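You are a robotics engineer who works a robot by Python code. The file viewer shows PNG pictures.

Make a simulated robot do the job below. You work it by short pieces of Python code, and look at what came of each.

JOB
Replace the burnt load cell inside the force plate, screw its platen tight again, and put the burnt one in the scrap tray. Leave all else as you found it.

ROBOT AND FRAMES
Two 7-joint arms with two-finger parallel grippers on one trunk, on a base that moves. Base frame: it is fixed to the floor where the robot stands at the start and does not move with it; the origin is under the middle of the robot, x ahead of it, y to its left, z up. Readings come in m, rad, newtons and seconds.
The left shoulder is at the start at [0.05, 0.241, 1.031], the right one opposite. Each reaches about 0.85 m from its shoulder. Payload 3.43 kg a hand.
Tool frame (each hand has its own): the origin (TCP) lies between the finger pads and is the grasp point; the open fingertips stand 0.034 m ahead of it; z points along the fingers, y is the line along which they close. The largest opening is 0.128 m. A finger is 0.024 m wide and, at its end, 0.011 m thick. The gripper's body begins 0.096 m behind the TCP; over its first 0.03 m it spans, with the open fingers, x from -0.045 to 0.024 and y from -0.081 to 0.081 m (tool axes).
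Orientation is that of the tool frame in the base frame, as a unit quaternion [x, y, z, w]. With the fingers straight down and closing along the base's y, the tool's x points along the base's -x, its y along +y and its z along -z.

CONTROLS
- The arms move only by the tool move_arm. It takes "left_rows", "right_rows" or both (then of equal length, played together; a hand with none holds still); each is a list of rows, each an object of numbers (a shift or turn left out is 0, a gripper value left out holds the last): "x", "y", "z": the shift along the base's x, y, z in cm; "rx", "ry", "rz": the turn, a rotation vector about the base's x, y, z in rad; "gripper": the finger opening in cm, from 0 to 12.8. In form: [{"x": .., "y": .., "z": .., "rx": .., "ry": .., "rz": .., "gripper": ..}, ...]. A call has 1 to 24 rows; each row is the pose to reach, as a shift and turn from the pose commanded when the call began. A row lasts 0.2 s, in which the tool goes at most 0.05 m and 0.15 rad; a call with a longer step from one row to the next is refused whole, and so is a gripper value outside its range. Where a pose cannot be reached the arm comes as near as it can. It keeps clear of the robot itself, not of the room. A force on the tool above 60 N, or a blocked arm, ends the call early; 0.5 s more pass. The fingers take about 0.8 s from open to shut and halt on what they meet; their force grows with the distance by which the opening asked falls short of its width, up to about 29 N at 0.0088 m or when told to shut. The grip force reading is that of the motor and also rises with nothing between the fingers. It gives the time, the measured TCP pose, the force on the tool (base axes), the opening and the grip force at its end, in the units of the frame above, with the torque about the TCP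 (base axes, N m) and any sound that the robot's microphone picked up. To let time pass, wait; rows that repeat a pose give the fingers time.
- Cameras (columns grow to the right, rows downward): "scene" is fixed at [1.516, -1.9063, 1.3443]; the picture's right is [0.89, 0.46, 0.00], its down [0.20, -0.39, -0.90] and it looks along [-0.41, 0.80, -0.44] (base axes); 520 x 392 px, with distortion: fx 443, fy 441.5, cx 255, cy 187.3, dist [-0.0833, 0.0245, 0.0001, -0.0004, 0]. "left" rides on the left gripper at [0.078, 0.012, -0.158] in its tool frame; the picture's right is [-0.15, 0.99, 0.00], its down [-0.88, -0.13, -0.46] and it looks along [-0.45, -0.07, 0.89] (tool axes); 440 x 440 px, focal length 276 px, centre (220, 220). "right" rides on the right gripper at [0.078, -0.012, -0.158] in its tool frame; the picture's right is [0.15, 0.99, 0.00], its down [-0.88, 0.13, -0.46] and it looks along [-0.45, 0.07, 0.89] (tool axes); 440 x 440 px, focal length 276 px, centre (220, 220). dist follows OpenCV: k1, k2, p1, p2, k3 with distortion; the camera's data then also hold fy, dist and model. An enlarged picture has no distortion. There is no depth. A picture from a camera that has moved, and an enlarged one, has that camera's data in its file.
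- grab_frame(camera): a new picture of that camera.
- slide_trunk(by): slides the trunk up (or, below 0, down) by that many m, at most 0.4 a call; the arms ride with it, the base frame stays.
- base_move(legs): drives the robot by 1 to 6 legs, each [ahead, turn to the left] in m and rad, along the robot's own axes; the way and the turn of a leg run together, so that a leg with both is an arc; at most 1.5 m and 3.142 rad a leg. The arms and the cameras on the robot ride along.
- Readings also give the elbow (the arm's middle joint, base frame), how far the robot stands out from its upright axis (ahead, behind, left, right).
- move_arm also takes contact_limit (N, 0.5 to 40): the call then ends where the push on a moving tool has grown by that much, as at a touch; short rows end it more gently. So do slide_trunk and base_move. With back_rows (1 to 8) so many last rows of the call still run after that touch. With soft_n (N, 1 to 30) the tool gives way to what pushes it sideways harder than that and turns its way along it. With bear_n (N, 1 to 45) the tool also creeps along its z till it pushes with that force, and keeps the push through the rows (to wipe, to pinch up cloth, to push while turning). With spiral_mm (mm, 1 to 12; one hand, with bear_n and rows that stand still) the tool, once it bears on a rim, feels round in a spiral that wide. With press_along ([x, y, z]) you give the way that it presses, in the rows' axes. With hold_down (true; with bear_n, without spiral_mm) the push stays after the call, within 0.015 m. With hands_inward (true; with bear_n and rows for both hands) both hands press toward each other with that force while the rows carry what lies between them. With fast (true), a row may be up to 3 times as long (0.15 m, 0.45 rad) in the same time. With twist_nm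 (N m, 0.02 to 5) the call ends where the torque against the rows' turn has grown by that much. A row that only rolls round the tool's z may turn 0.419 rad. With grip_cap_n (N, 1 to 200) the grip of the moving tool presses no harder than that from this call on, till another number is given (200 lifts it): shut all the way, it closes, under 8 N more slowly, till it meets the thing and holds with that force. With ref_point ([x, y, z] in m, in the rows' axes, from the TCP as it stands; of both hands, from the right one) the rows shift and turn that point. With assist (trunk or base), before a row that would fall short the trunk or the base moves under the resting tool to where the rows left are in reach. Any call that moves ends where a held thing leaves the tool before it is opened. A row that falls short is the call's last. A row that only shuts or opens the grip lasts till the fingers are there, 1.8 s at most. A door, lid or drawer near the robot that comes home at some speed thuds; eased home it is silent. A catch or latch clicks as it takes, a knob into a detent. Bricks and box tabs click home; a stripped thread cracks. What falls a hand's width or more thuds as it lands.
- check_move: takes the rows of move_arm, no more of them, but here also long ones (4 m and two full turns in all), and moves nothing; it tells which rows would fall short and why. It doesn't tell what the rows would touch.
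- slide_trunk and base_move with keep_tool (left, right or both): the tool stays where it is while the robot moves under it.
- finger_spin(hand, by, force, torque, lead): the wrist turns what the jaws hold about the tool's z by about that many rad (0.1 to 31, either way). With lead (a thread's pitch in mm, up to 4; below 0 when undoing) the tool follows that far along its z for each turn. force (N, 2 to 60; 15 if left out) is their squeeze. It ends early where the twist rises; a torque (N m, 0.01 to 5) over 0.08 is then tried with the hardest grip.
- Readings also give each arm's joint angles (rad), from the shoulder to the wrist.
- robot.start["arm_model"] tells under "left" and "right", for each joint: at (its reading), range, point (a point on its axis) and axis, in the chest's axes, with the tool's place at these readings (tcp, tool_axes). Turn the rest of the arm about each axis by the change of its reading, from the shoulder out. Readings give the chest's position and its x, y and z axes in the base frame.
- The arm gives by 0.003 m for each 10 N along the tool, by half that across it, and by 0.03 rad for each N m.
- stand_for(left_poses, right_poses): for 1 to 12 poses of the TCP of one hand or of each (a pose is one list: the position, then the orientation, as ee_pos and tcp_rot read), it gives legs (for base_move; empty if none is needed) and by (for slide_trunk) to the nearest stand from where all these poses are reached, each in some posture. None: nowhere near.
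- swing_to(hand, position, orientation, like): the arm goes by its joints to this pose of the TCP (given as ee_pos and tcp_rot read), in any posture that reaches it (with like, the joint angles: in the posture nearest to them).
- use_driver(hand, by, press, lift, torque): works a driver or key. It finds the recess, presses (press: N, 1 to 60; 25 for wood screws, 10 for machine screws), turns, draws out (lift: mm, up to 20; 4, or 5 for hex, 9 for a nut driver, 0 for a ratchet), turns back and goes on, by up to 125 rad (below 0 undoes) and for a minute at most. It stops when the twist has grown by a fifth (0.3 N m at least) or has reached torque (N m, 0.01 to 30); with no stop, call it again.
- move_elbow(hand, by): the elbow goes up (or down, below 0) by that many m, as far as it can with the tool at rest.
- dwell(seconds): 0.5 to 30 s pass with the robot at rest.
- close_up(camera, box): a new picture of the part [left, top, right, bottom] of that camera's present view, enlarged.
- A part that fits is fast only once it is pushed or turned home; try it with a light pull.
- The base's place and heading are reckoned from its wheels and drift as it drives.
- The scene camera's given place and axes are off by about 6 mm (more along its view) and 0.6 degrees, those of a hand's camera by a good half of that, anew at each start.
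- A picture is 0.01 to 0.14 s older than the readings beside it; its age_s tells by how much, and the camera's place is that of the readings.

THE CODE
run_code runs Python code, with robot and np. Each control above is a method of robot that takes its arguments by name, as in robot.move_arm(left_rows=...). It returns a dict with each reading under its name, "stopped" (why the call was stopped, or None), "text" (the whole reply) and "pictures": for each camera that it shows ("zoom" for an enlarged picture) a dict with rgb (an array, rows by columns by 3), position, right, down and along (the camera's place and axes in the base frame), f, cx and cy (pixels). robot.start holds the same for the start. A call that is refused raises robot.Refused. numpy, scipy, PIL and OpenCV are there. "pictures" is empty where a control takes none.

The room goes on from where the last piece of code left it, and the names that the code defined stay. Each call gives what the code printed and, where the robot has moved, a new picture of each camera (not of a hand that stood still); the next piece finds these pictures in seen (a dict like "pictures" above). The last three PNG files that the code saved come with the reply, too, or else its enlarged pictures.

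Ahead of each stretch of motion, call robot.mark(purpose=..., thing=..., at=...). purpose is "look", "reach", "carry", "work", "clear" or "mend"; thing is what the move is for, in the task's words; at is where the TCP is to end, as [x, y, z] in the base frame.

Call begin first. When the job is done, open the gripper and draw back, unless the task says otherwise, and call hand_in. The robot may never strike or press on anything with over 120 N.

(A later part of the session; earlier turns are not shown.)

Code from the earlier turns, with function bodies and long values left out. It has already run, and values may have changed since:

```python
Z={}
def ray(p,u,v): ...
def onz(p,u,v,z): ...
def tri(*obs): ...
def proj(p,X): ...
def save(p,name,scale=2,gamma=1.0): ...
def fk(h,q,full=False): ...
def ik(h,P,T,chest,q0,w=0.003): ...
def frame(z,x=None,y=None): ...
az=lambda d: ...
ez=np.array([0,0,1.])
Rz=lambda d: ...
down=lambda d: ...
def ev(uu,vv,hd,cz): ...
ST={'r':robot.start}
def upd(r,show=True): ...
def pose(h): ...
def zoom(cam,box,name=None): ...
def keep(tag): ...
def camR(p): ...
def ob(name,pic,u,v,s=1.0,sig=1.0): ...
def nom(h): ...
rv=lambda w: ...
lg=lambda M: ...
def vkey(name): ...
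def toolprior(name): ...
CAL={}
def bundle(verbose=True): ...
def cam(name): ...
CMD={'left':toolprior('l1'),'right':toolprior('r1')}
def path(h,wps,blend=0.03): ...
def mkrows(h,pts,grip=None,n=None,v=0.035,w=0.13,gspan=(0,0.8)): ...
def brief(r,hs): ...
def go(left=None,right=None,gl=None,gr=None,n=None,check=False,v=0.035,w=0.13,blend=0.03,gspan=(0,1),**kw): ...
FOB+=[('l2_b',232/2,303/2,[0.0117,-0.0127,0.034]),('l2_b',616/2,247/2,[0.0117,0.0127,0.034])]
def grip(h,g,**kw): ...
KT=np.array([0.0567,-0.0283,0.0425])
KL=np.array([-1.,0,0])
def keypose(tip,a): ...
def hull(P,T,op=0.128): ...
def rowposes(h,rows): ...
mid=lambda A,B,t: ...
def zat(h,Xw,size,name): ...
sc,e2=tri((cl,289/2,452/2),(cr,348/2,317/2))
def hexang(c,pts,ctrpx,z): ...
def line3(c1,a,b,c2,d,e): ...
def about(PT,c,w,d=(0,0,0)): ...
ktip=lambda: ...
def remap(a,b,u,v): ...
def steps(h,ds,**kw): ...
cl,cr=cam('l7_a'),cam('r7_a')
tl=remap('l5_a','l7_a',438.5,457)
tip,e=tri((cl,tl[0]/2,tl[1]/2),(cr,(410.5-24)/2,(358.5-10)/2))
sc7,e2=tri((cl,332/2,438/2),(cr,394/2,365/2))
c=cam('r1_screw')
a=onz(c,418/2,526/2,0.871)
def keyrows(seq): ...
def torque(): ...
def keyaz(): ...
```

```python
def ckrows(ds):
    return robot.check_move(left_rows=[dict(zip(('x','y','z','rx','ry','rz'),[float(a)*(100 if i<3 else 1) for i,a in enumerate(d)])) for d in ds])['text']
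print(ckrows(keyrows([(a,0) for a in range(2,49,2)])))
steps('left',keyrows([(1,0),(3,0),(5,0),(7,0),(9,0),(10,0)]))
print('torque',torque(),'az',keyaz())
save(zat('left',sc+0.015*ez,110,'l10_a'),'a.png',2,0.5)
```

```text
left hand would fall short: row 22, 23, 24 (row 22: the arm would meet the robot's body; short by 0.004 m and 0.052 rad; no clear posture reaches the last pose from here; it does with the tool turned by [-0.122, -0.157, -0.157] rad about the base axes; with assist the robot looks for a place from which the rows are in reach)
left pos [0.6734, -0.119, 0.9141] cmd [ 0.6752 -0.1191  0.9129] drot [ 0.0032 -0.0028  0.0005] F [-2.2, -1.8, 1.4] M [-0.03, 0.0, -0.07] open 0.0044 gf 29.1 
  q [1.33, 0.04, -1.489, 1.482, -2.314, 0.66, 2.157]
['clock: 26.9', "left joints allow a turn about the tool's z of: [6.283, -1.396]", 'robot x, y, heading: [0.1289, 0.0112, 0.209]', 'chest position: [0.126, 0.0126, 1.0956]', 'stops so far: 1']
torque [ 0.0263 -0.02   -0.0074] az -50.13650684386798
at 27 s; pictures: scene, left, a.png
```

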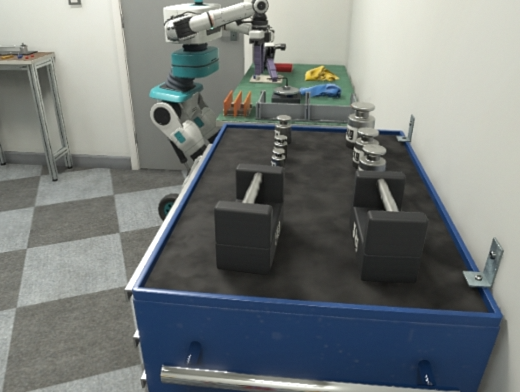

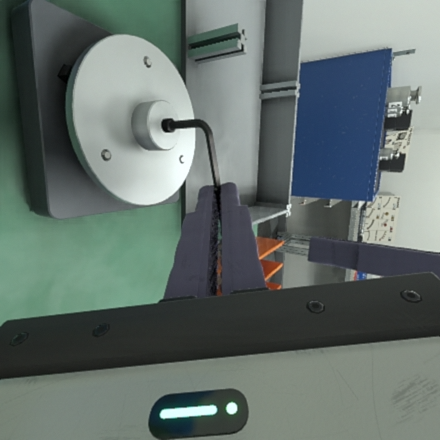

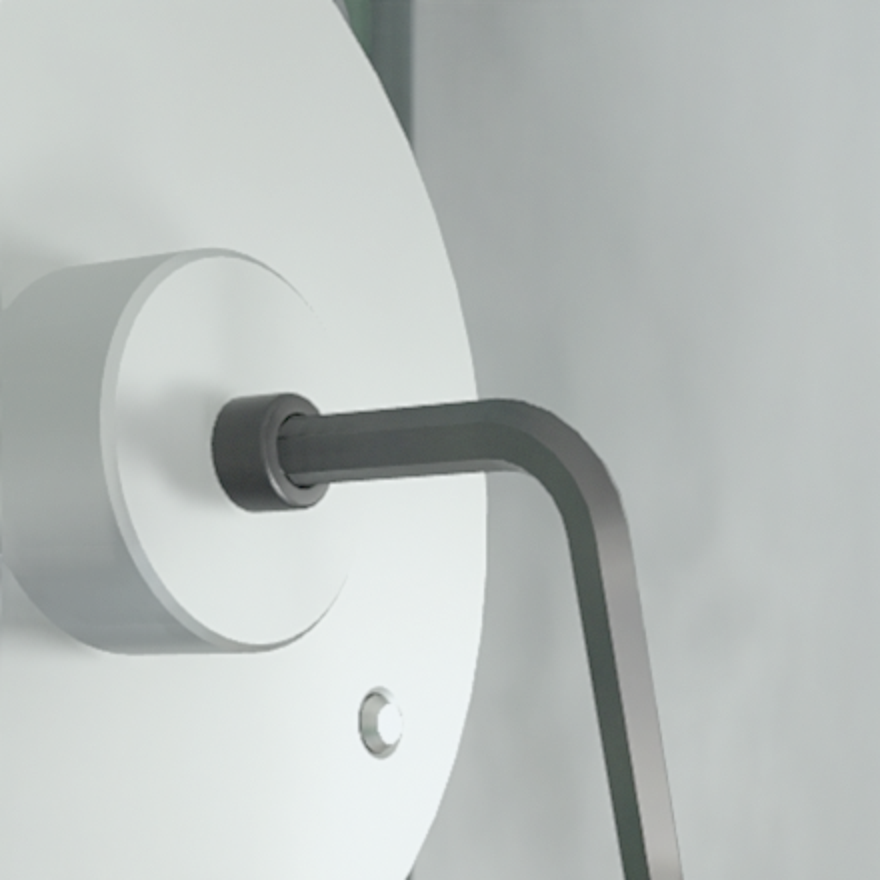

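```python
steps('left',keyrows([(a,0.0004*a/18,-0.0003*a/18,-0.0003*a/18) for a in (1,3,6,9,12,15,17,18)]))
print('torque',torque(),'az',keyaz())
KEYIN=(CMD['left'],ktip().copy(),list(ST['r']['left_joint angles']))
```

```text
left pos [0.6821, -0.1354, 0.9135] cmd [ 0.6835 -0.1363  0.9133] drot [ 0.0086 -0.001  -0.0004] F [-2.5, -1.9, 2.7] M [0.0, -0.04, -0.03] open 0.0044 gf 29.3 
  q [1.239, -0.136, -1.429, 1.447, -2.723, 0.99, 2.538]
['clock: 28.8', "left joints allow a turn about the tool's z of: [2.269, -0.698]", 'robot x, y, heading: [0.1289, 0.0112, 0.209]', 'chest position: [0.126, 0.0127, 1.0956]', 'stops so far: 1']
torque [-0.0102 -0.0216 -0.0266] az -32.18342534937773
at 29 s; pictures: scene, left
```

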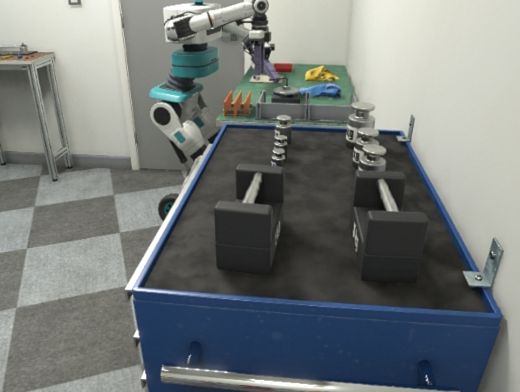

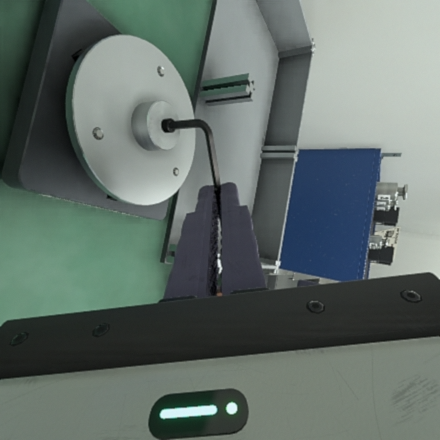

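```python
print('hub top',tri((cam('l5_a'),198/2,452/2),(cam('r5_a'),322/2,278/2)))
P0,T0=CMD['left'];PARK=keypose([0.70,0.26,0.95],-78)
robot.mark(purpose='clear',thing='hex key out of the screw',at=PARK[0].tolist())
wl=[(P0+0.04*ez,T0),PARK]
rl=mkrows('left',path('left',wl,0.02),n=20)
rl=[{**rl[0],'z':0.1}]+rl
print([round(r['z'],2) for r in rl[:5]],[round(r['y'],2) for r in rl[:5]])
sc=CAL['X']['screw'].copy();TS=down(-60);PS=sc+(0.034+0.018)*ez
rr=mkrows('right',path('right',[(PS+[-0.005,-0.015,0.035],down(-55)),(PS,TS)]),grip=2.2,n=14)
rr=[{'x':0.0}]*10+rr;rl=rl+[rl[-1]]*3
z0=dict(x=0,y=0,z=0,rx=0,ry=0,rz=0)
print([round(float(np.linalg.norm(hull(*a,0.005)[:,None]-hull(*b,0.03)[None],axis=2).min()),3) for a,b in zip(rowposes('left',rl),rowposes('right',[{**z0,**r} for r in rr]))])
c=robot.check_move(left_rows=rl,right_rows=rr)['text'];print(c)
if 'every row' in c:
    r=upd(robot.move_arm(left_rows=rl,right_rows=rr),False);CMD['left']=PARK;CMD['right']=(PS,TS);brief(r,['left','right'])
    save(zat('right',sc,90,'r11_a'),'a.png',2,0.5)
    save(zat('right',sc-0.02*ez,170,'r11_b'),'b.png',2,0.8)
    save(zat('left',sc,60,'l11_a'),'c.png',2,0.7)
```

```text
hub top (array([ 0.7325, -0.1007,  0.8639]), [0.0001, 0.0001])
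[0.1, 0.44, 1.74, 3.73, 4.33] [0.0, 0.0, 0.0, 0.68, 3.17]
[0.064, 0.062, 0.054, 0.055, 0.082, 0.111, 0.14, 0.166, 0.184, 0.203, 0.223, 0.24, 0.249, 0.254, 0.263, 0.274, 0.287, 0.295, 0.293, 0.286, 0.272, 0.255, 0.245, 0.242]
every row is in reach
left pos [0.64, 0.272, 0.9987] cmd [0.6398 0.2704 0.9958] drot [ 0.0002 -0.0005  0.0061] F [0.8, 0.1, -0.3] M [0.03, -0.01, -0.03] open 0.0044 gf 28.8 
  q [1.297, 0.771, -1.021, 1.258, -0.929, 1.377, 0.44]
right pos [0.7333, -0.1016, 0.9218] cmd [ 0.7323 -0.1012  0.923 ] drot [-0.0042  0.0047 -0.0018] F [0.2, 0.5, 0.4] M [-0.03, -0.01, 0.0] open 0.0218 gf 0.0 
  q [1.702, 0.579, -1.59, 1.201, -1.485, 1.667, -1.264]
['clock: 33.9', "left joints allow a turn about the tool's z of: [3.491, -2.793]", "right joints allow a turn about the tool's z of: [4.189, -1.745]", 'robot x, y, heading: [0.1289, 0.0112, 0.209]', 'chest position: [0.1264, 0.0129, 1.0959]', 'stops so far: 1']
at 34 s; pictures: scene, right, left, a.png, b.png, c.png
```

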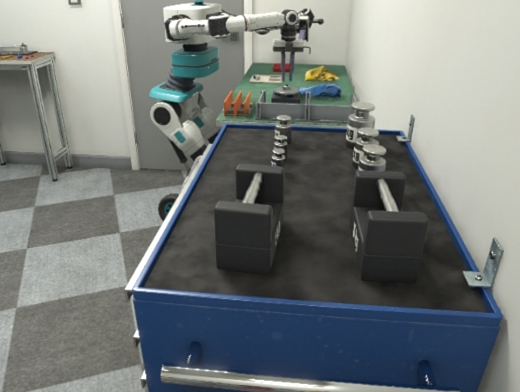

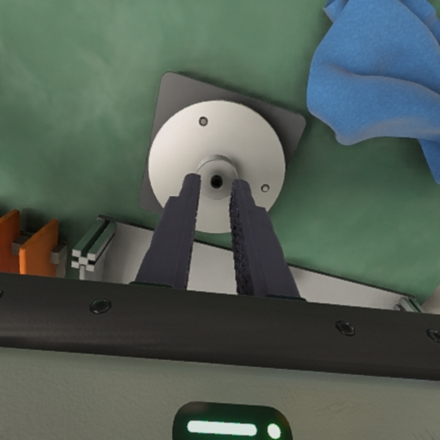

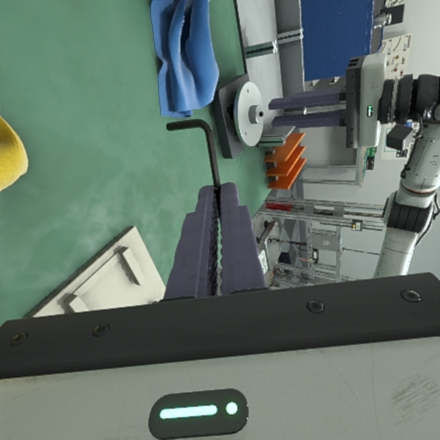

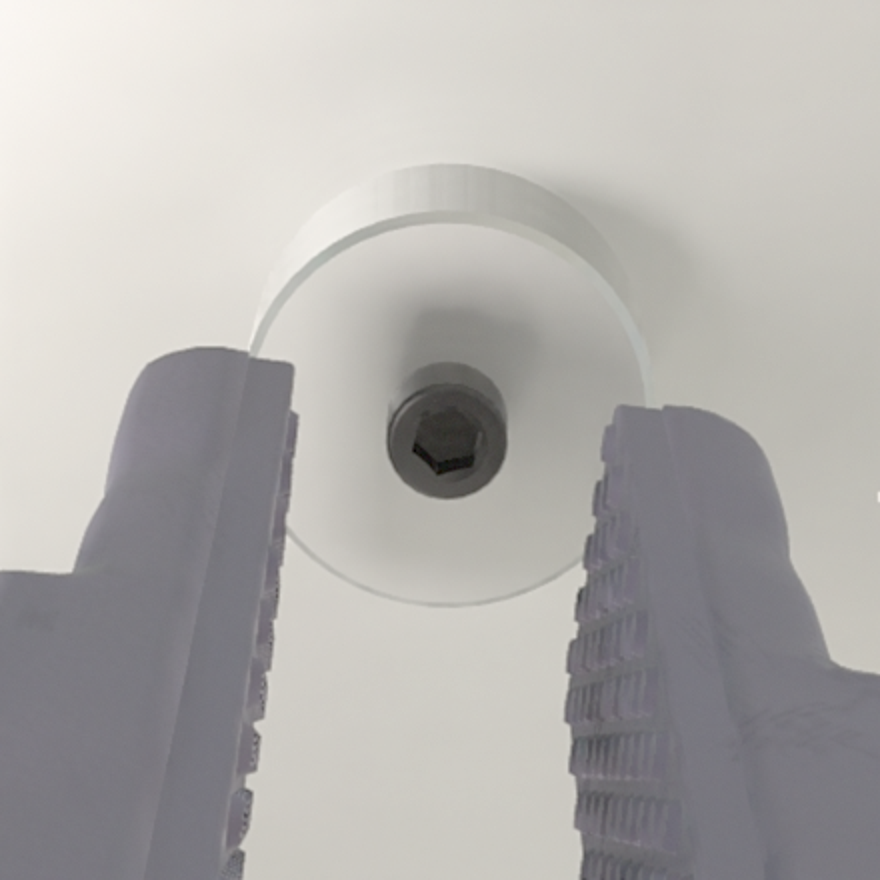

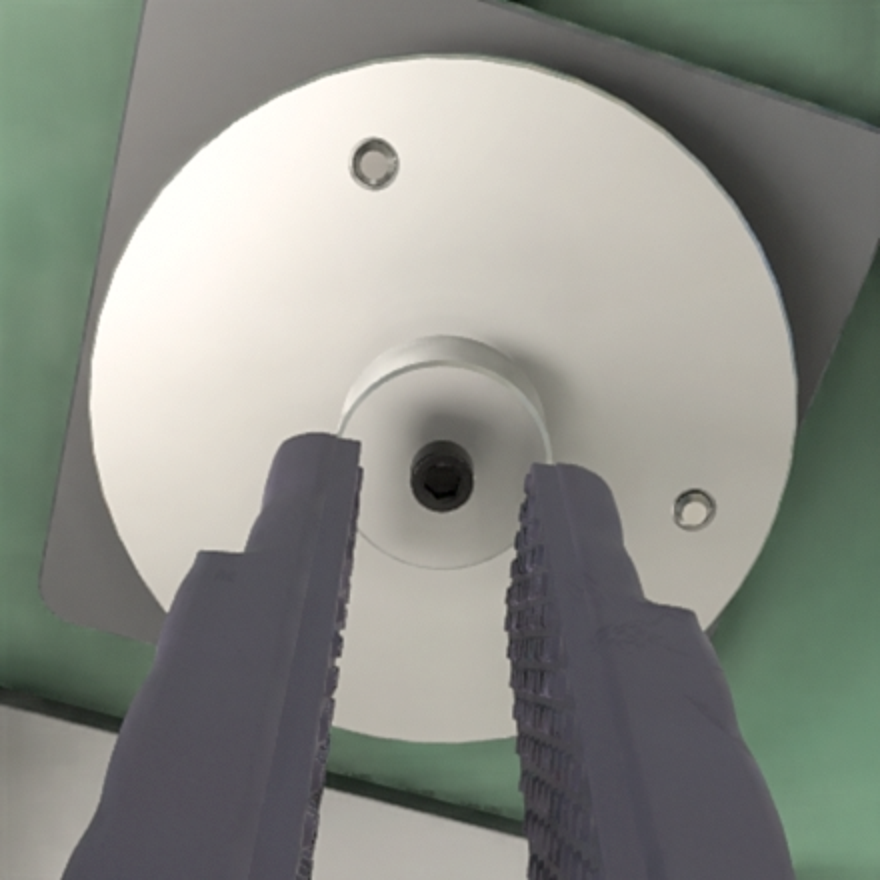

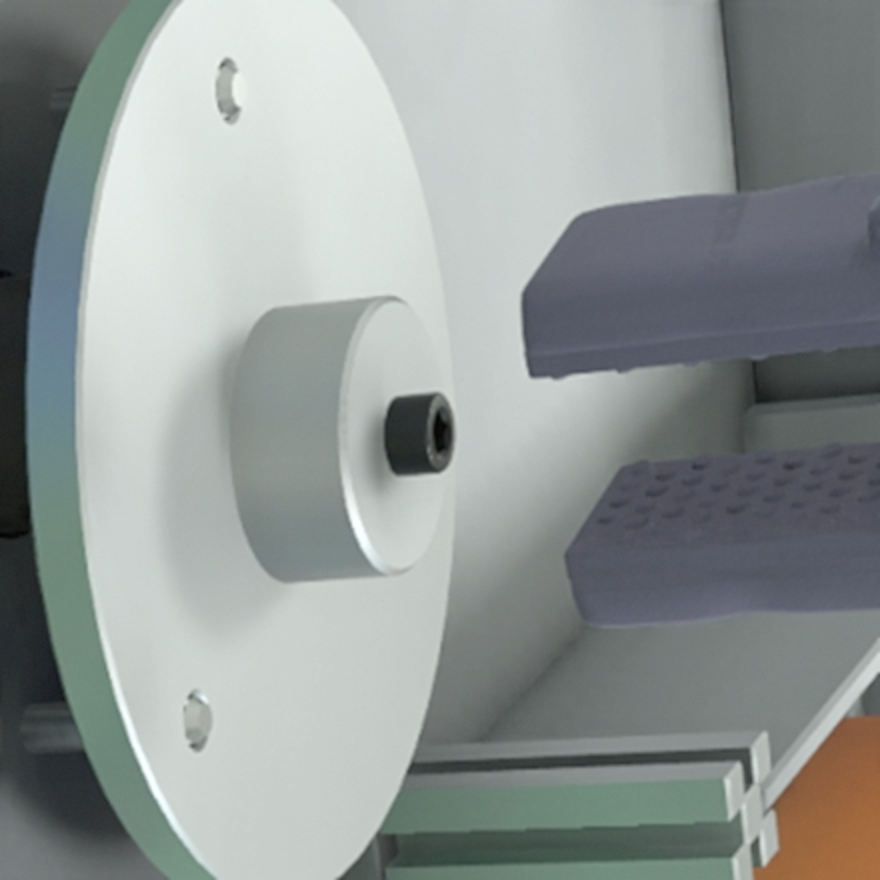

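```python
keep('11')
ob('screw','r11_a',447,441,2);ob('pinL','r11_b',374,163,2);ob('pinB','r11_b',694,509,2)
ob('screw','l11_a',441,432,2);ob('pinB','l11_a',229,91,2);ob('pinL','l11_a',197,720,2)
FOB+=[('r11_a',294/2,363/2,[0.0117,-0.0117,0.034]),('r11_a',616/2,405/2,[0.0117,0.0117,0.034])]
bundle(['screw','pinL','pinB','pinR','holder']);X=CAL['X'];sc=X['screw'].copy()
cr,cl=cam('r11_a'),cam('l11_a');P,T=cr['tool'];print('screw in tool',T.T@(sc-P),'tip->screw',sc-(P+0.034*T[:,2]),P)
print('socket',hexang(cr,[(413,451),(439,475),(473,466),(480,432)],(447,441),sc[2]))
print(2*proj(cl,[P+T@[0.0117,0.0117,0.034],P+T@[0.0117,-0.0117,0.034],P+T@[-0.0117,-0.0117,0.034]]))
```

```text
cost 18.5 mounts [ 0.0005 -0.0006 -0.0019  0.0047 -0.0024  0.0021  0.0005] [ 0.0022  0.0025  0.0066 -0.0003  0.0039  0.0155  0.0034] odo [ 0.0009 -0.0004 -0.0025]
holder [0.4511 0.1649 0.8288] [0.0003 0.0004 0.0008]
pinL [ 0.6985 -0.0734  0.8491] [0.0003 0.0004 0.0005]
pinB [ 0.7736 -0.0854  0.8491] [0.0004 0.0004 0.0005]
pinR [ 0.7258 -0.1445  0.8491] [0.0003 0.0004 0.0005]
screw [ 0.7325 -0.1011  0.8709] [0.0003 0.0004 0.0004]
big [] fing [0.1 0.5 0.3 1.2 0.4 0.5 0.3 0.5 0.3 0.1 0.1 0.3]
screw in tool [0.001  0.0007 0.0518] tip->screw [ 0.      0.0012 -0.0178] [ 0.7328 -0.1021  0.9227]
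socket [(54.8, 2.84), (54.8, 2.94), (52.2, 2.95), (53.6, 2.73)]
[[527.4909 376.9063]
 [562.0352 553.8783]
 [620.2226 463.4924]]
at 34 s; pictures: none, as the robot has not moved
```

```python
P0,T0=CMD['right'];ft=P0+0.034*T0[:,2]
tg=about(CMD['right'],ft,[0.004,-0.004,0],[0,0.0012,-0.0224])
robot.mark(purpose='reach',thing='platen screw',at=tg[0].tolist())
go(right=[tg],gr=1.8,n=5,contact_limit=4)
save(zat('right',sc,74,'r12_a'),'a.png',2,0.5)
save(zat('left',sc,40,'l12_a'),'c.png',2,0.7)
```

```text
right pos [0.7328, -0.0996, 0.8983] cmd [ 0.7322 -0.1001  0.9006] drot [-0.004   0.004  -0.0028] F [-0.3, -0.6, 0.5] M [0.02, 0.04, -0.02] open 0.0177 gf 0.2 
  q [1.665, 0.588, -1.599, 1.222, -1.508, 1.62, -1.253]
['clock: 35.3', "right joints allow a turn about the tool's z of: [4.189, -1.745]", 'robot x, y, heading: [0.1289, 0.0112, 0.209]', 'chest position: [0.1264, 0.0128, 1.0959]', 'stops so far: 1']
at 35 s; pictures: scene, right, a.png, c.png
```

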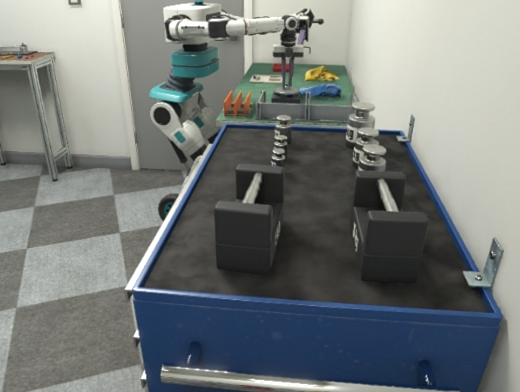

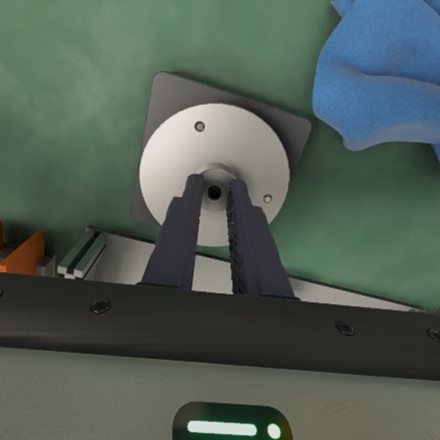

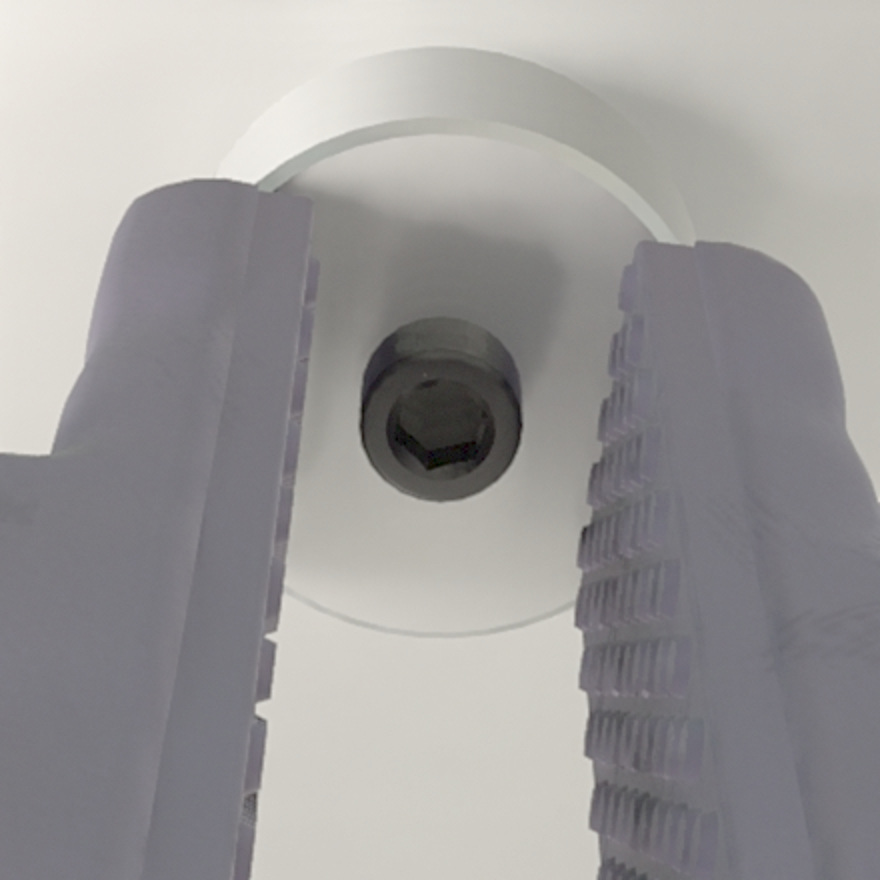

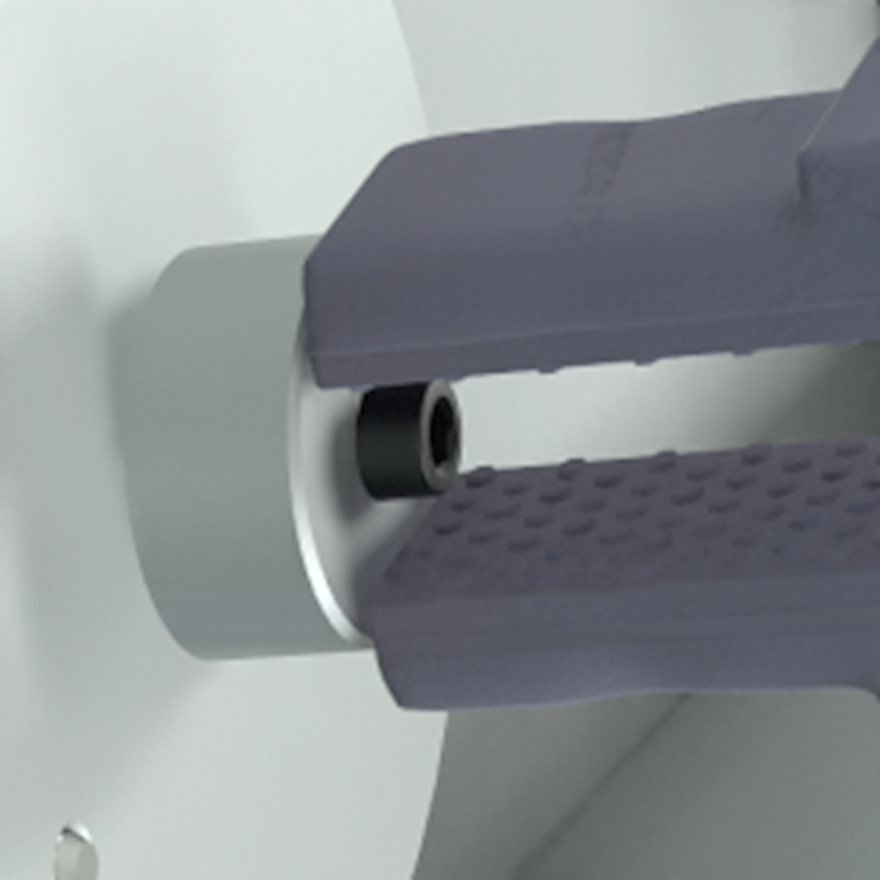

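```python
def intool(name,u,v,z):
    c=cam(name);P,T=c['tool'];o,d=ray(c,u/2,v/2);o=T.T@(o-P);d=T.T@d;return o+d*(z-o[2])/d[2]
print(intool('r12_a',441,425,0.0288))
SPIN0=CMD['right']
robot.mark(purpose='work',thing='platen screw: spin it out',at=(CMD['right'][0]+0.005*ez).tolist())
r=upd(robot.finger_spin(hand='right',by=-31,force=12,lead=-1.0))
save(zat('right',sc,74,'r13_a'),'a.png',2,0.5)
save(zat('left',sc,40,'l13_a'),'c.png',2,0.7)
```

```text
[ 0.0005 -0.0006  0.0288]
clock: 97.4
left_ee_pos: [0.6403, 0.2718, 0.9984]
left_tcp_rot: [0.861, 0.093, 0.054, 0.497]
left_force: [0.3, 1.0, -0.1]
left_ft_torque: [-0.02, 0.02, 0.02]
left_opening: 0.0044
left_grasp_force: 29.0
left_joint angles: [1.297, 0.77, -1.021, 1.257, -0.929, 1.377, 0.44]
left_elbow: [0.307, 0.5041, 1.0391]
right_ee_pos: [0.7312, -0.1004, 0.9074]
right_tcp_rot: [-0.187, 0.982, -0.002, -0.01]
right_force: [0.3, 0.0, 0.0]
right_ft_torque: [0.02, 0.01, -0.01]
right_opening: 0.0086
right_grasp_force: 19.2
right_joint angles: [1.555, 0.567, -1.375, 1.199, -1.642, 1.758, -2.688]
right_elbow: [0.5189, -0.302, 1.0968]
trunk travel left (down, up): [-0.266, 0.135]
robot x, y, heading: [0.1289, 0.0112, 0.209]
stands out: [0.656, 0.28, 0.515, 0.459]
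chest position: [0.1264, 0.0128, 1.0959]
chest axes: [[0.9789, 0.2043, 0.0], [-0.2043, 0.9789, 0.0], [0.0, 0.0, 1.0]]
stops so far: 1
fingers rolled: -26.529
strokes: 9
stopped: it has come off its thread and is still held
at 97 s; pictures: scene, right, a.png, c.png
```

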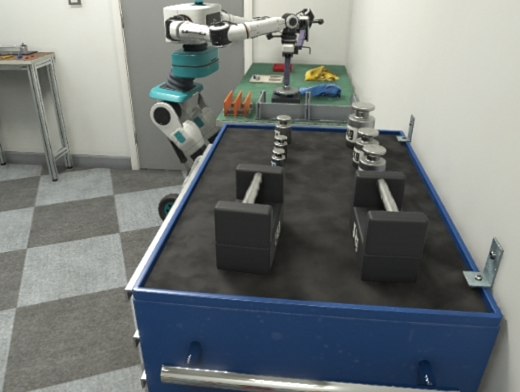

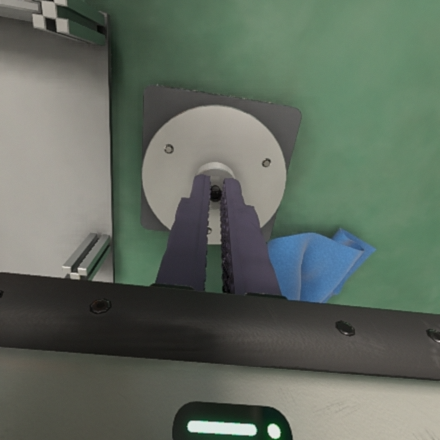

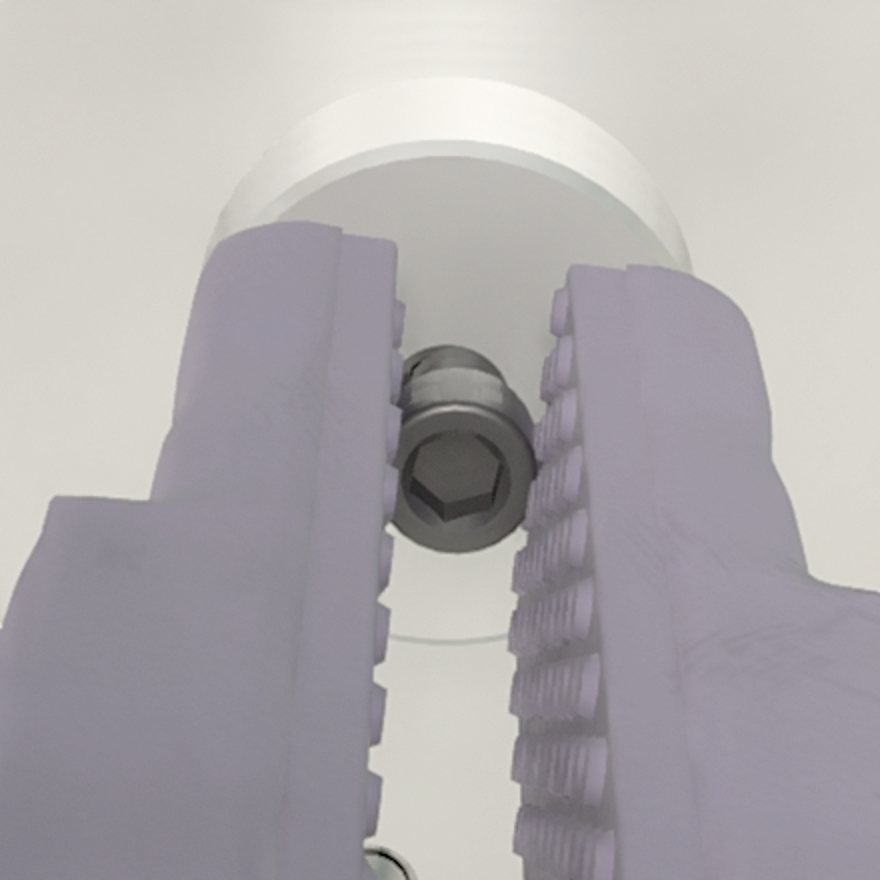

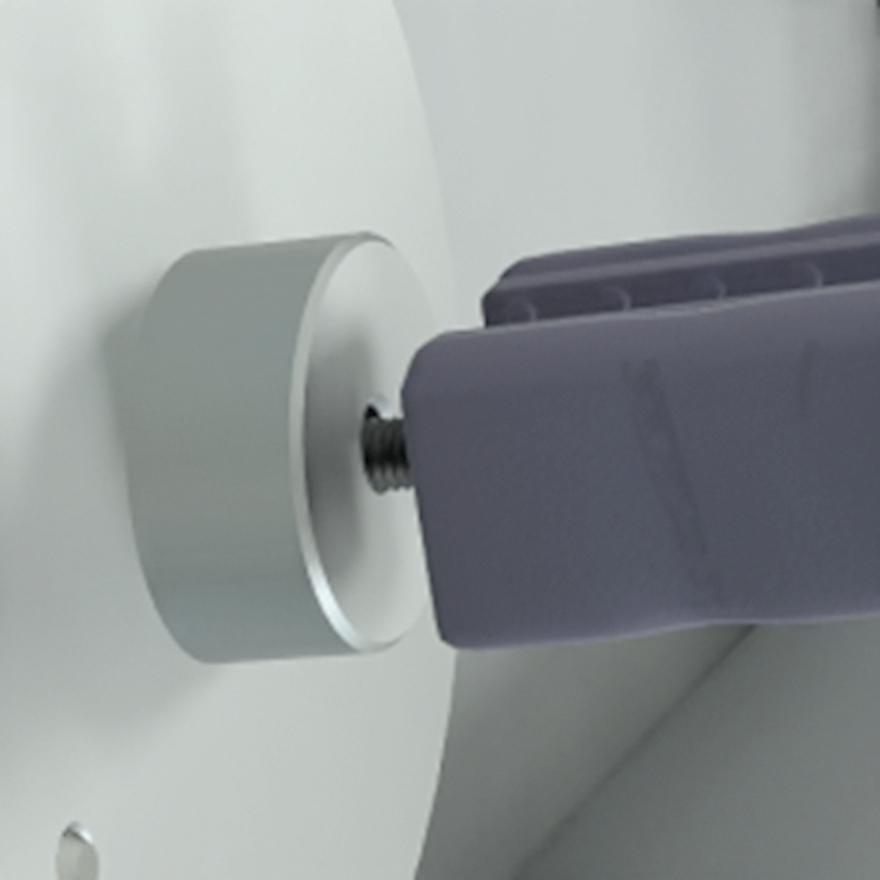

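```python
CMD['right']=toolprior('r13_a');print(lg(CMD['right'][1]@down(21.5).T))
robot.mark(purpose='carry',thing='platen screw to its stand',at=[0.451,0.165,0.875])
P0,T0=CMD['right']
go(right=[(P0+0.042*ez,T0)],n=7)
save(zat('right',sc+0.035*ez,74,'r14_a'),'a.png',2,0.5)
save(zat('left',sc+0.022*ez,50,'l14_a'),'c.png',2,0.7)
```

```text
[-0.0069  0.0182  0.0007]
right pos [0.7322, -0.0994, 0.9502] cmd [ 0.7312 -0.1007  0.9503] drot [0.0012 0.0011 0.0004] F [0.3, -0.2, -0.2] M [0.02, 0.0, 0.01] open 0.0086 gf 19.0 
  q [1.627, 0.545, -1.354, 1.159, -1.616, 1.831, -2.697]
['clock: 99.2', "right joints allow a turn about the tool's z of: [5.585, -0.175]", 'robot x, y, heading: [0.1289, 0.0112, 0.209]', 'chest position: [0.1264, 0.0128, 1.0959]', 'stops so far: 1']
at 99 s; pictures: scene, right, a.png, c.png
```

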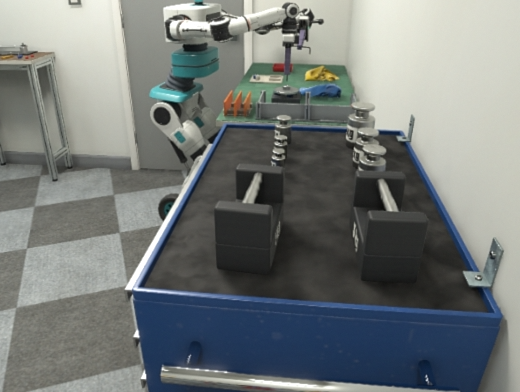

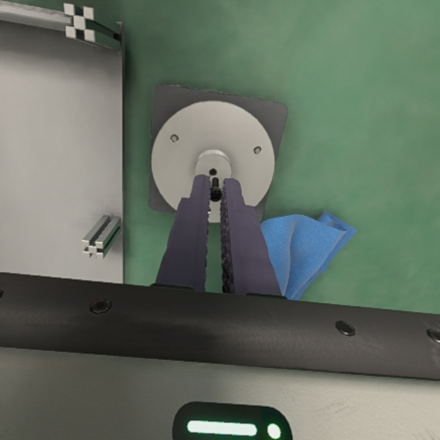

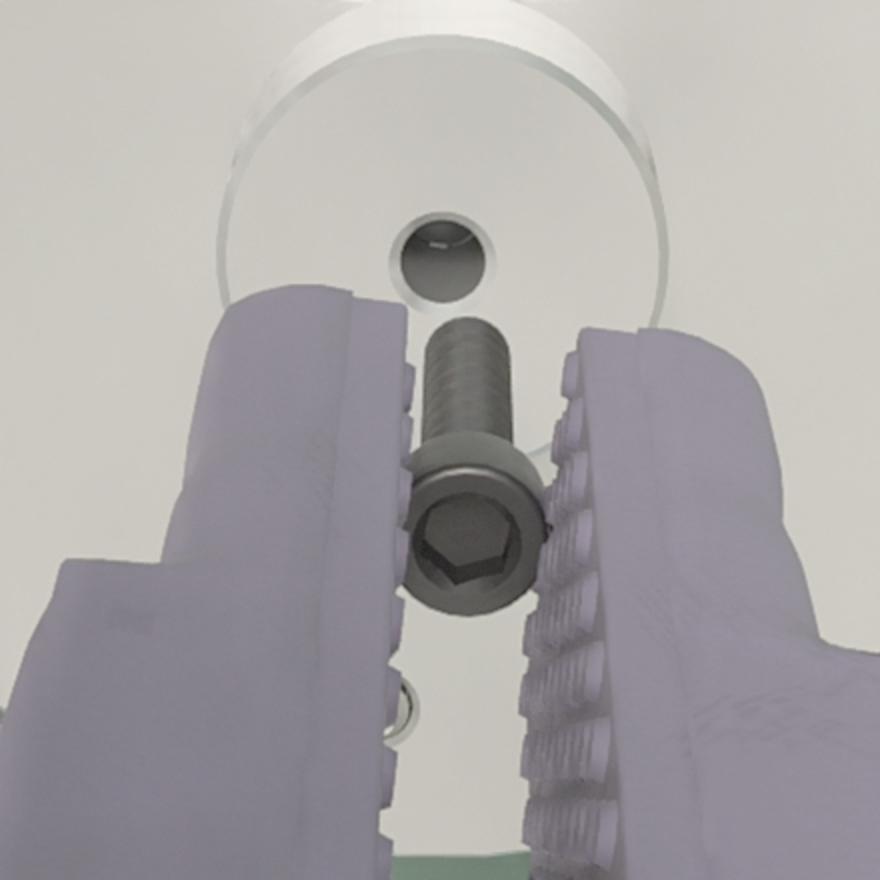

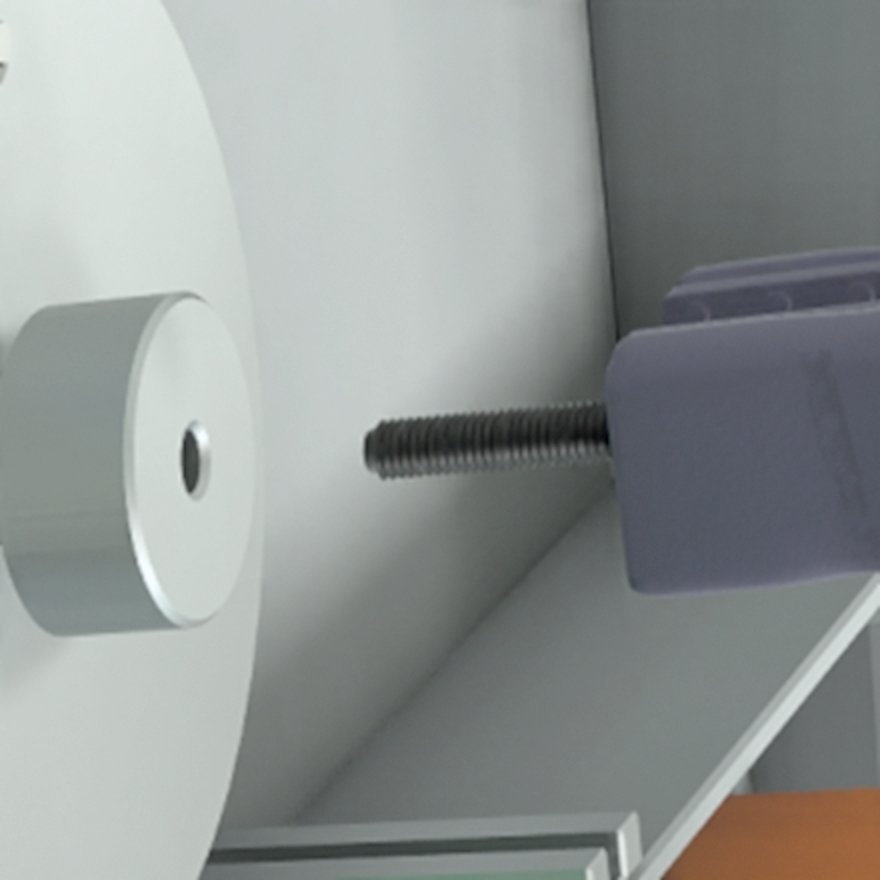

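```python
cr,cl=cam('r14_a'),cam('l14_a');P,T=cr['tool']
tp,e=tri((cr,468/2,358/2),(cl,384/2,450/2));hole,e2=tri((cr,442/2,263/2),(cl,196/2,460/2))
tipT=T.T@(tp-P);headT=intool('r14_a',469,541,tipT[2]-0.035);print(tp,e,'hole',hole,e2,'tipT',tipT,'headT',headT)
axT=(tipT-headT)/np.linalg.norm(tipT-headT);print(axT,T@axT)
HUB=hole.copy();HO=CAL['X']['holder'].copy()
Th=down(21.5);Th=rv(np.cross(Th@axT,-ez))@Th
Ph=HO+0.008*ez-Th@tipT
go(right=[(Ph+[0.015,-0.015,0.035],Th),(Ph,Th)])
save(zat('right',HO+0.012*ez,74,'r15_a'),'a.png',2,0.6)
save(zoom('scene',[246,62,270,86],'s15'),'b.png',2,0.8)
save(zat('right',HO+[-0.01,0.012,0],110,'r15_b'),'c.png',2,0.8)
```

```text
[ 0.732  -0.0993  0.8873] [0.0001, 0.0001] hole [ 0.7328 -0.1012  0.8652] [0.0001, 0.0001] tipT [-0.0012  0.0001  0.0637] headT [-0.0006  0.0001  0.0287]
[-0.0169 -0.0019  0.9999] [-0.0024 -0.0022 -1.    ]
right pos [0.4515, 0.1641, 0.8991] cmd [0.4511 0.1646 0.9005] drot [-0.0013  0.0028 -0.0012] F [0.2, 0.0, -0.1] M [0.03, -0.01, -0.03] open 0.0086 gf 18.9 
  q [1.592, -0.014, -1.463, 1.641, -1.524, 1.679, -1.653]
['clock: 102.3', "right joints allow a turn about the tool's z of: [4.712, -1.222]", 'robot x, y, heading: [0.1289, 0.0112, 0.209]', 'chest position: [0.1263, 0.0128, 1.0961]', 'stops so far: 1']
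at 102 s; pictures: scene, right, a.png, b.png, c.png
```

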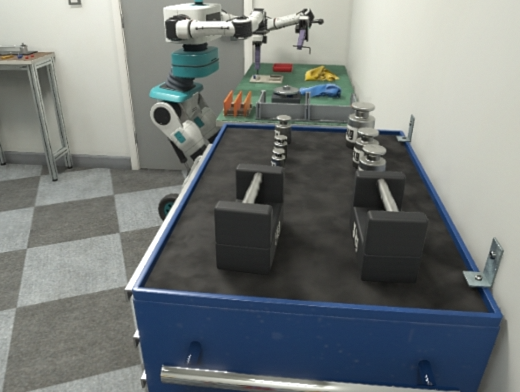

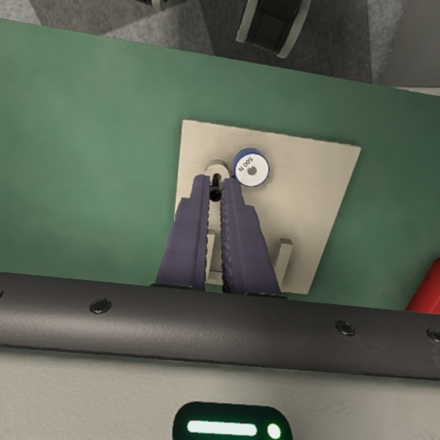

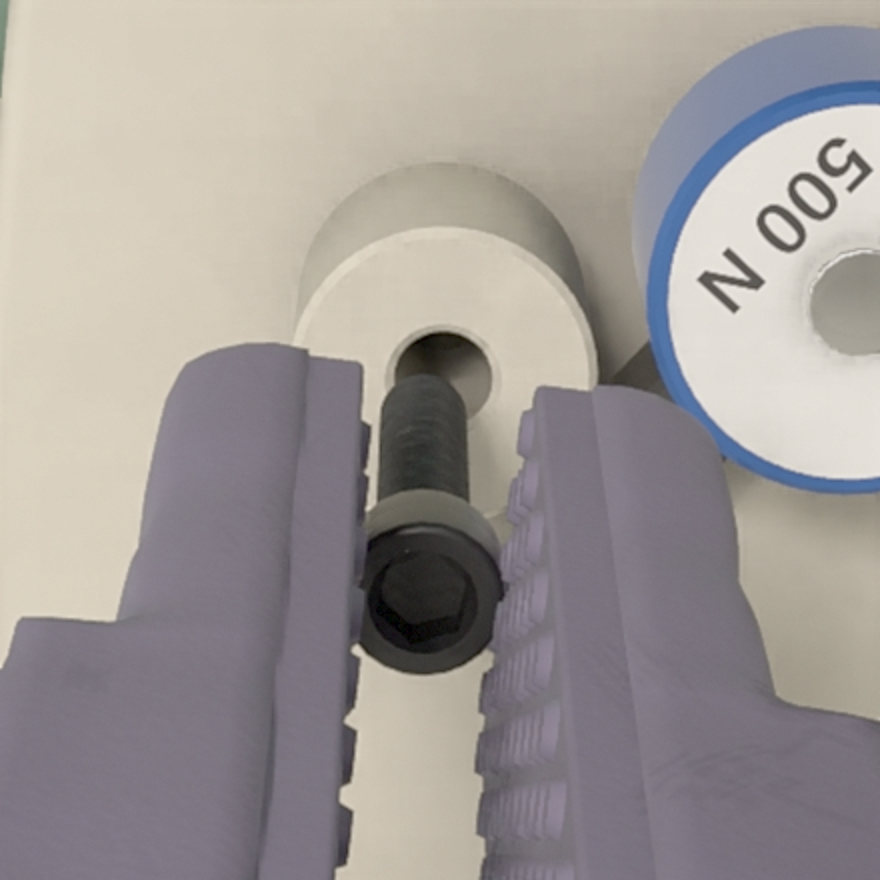

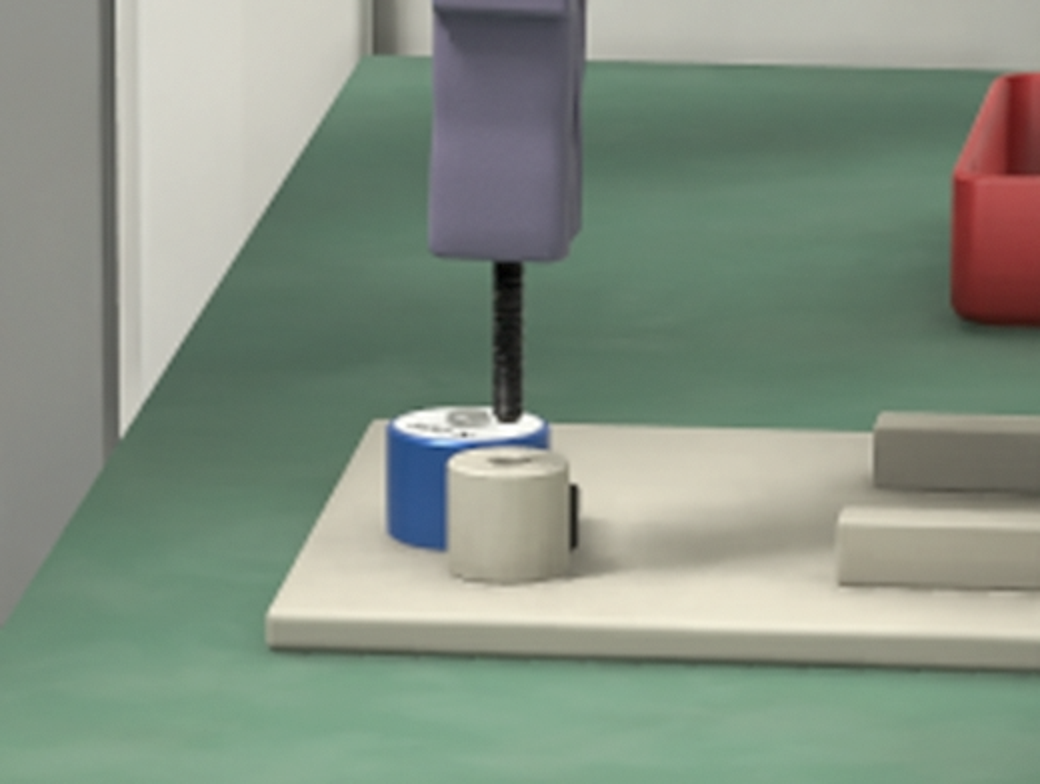

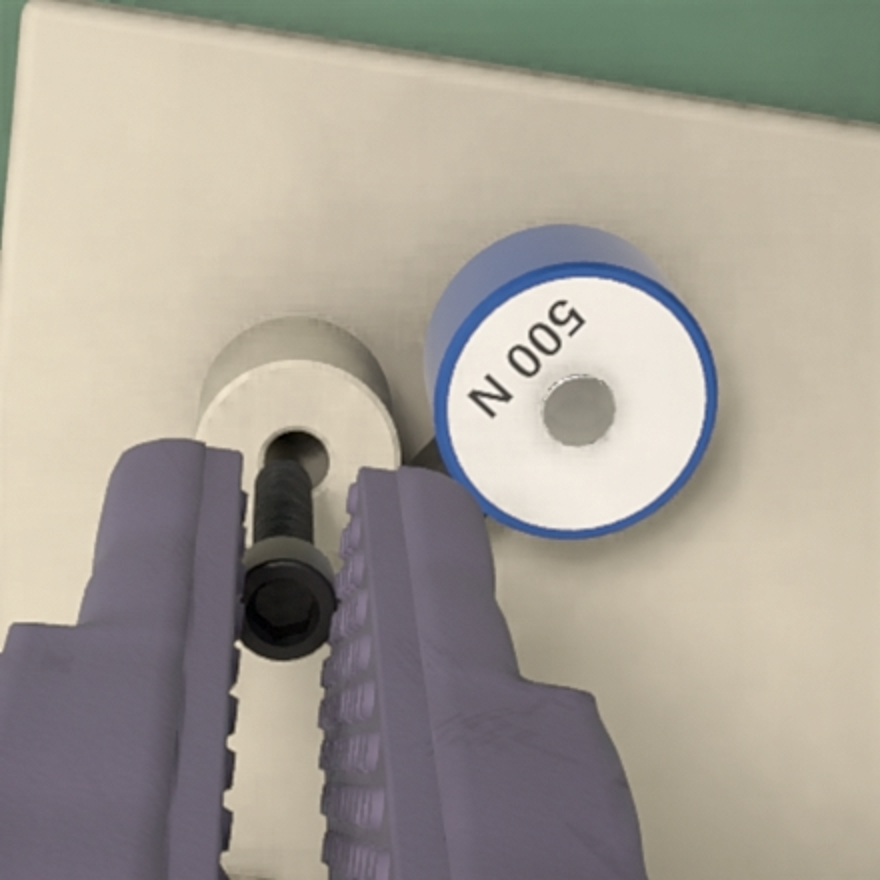

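```python
ob('holder','r15_a',443,379,2);ob('btn','r15_b',579,412,2)
bundle(['holder','btn']);X=CAL['X']
P,T=cam('r15_a')['tool'];hT=intool('r15_a',443,379,0.0637+0.0082);tT=intool('r15_a',424,417,0.0637);d=T@(hT-tT);print(d,T.T@(X['holder']-P),hT)
Pb=CMD['right']
steps('right',[(d[0]*a,d[1]*a,z) for a,z in [(0.6,-0.001),(1,-0.003),(1,-0.005),(1,-0.007),(1,-0.009),(1,-0.012),(1,-0.016),(1,-0.02),(1,-0.023),(1,-0.025),(1,-0.027),(1,-0.029),(1,-0.031)]],contact_limit=2.5)
save(zat('right',HO+0.012*ez,74,'r16_a'),'a.png',2,0.6)
save(zoom('scene',[246,62,270,86],'s16'),'b.png',2,0.8)
```

```text
cost 18.9 mounts [ 0.0006 -0.0006 -0.0019  0.0047 -0.0025  0.0022  0.0003] [ 0.0023  0.0025  0.0066 -0.0004  0.0038  0.0152  0.0034] odo [ 0.0008 -0.0004 -0.0025]
holder [0.451  0.1649 0.8286] [0.0003 0.0003 0.0008]
btn [0.4314 0.1875 0.8307] [0.0003 0.0004 0.0008]
big [] fing [0.1 0.4 0.4 1.2 0.4 0.4 0.3 0.5 0.3 0.1 0.2 0.4]
[-0.0008  0.0011 -0.0082] [-0.0012  0.0013  0.0715] [-0.0012  0.0013  0.0719]
right pos [0.4514, 0.1655, 0.8727] cmd [0.4514 0.1655 0.8727] drot [0. 0. 0.] F [-0.2, 0.2, 0.8] M [0.01, 0.02, 0.01] open 0.0086 gf 18.9 
  q [1.548, -0.014, -1.508, 1.644, -1.569, 1.635, -1.655]
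['clock: 105.4', "right joints allow a turn about the tool's z of: [4.712, -1.222]", 'robot x, y, heading: [0.1289, 0.0112, 0.209]', 'chest position: [0.1263, 0.0128, 1.096]', 'stops so far: 1', "stopped in row 13 (right hand): the force on the tool changed by as much as was asked; the commanded pose now lies on the row's line, as far along as the tool got"]
at 105 s; pictures: scene, right, a.png, b.png
```

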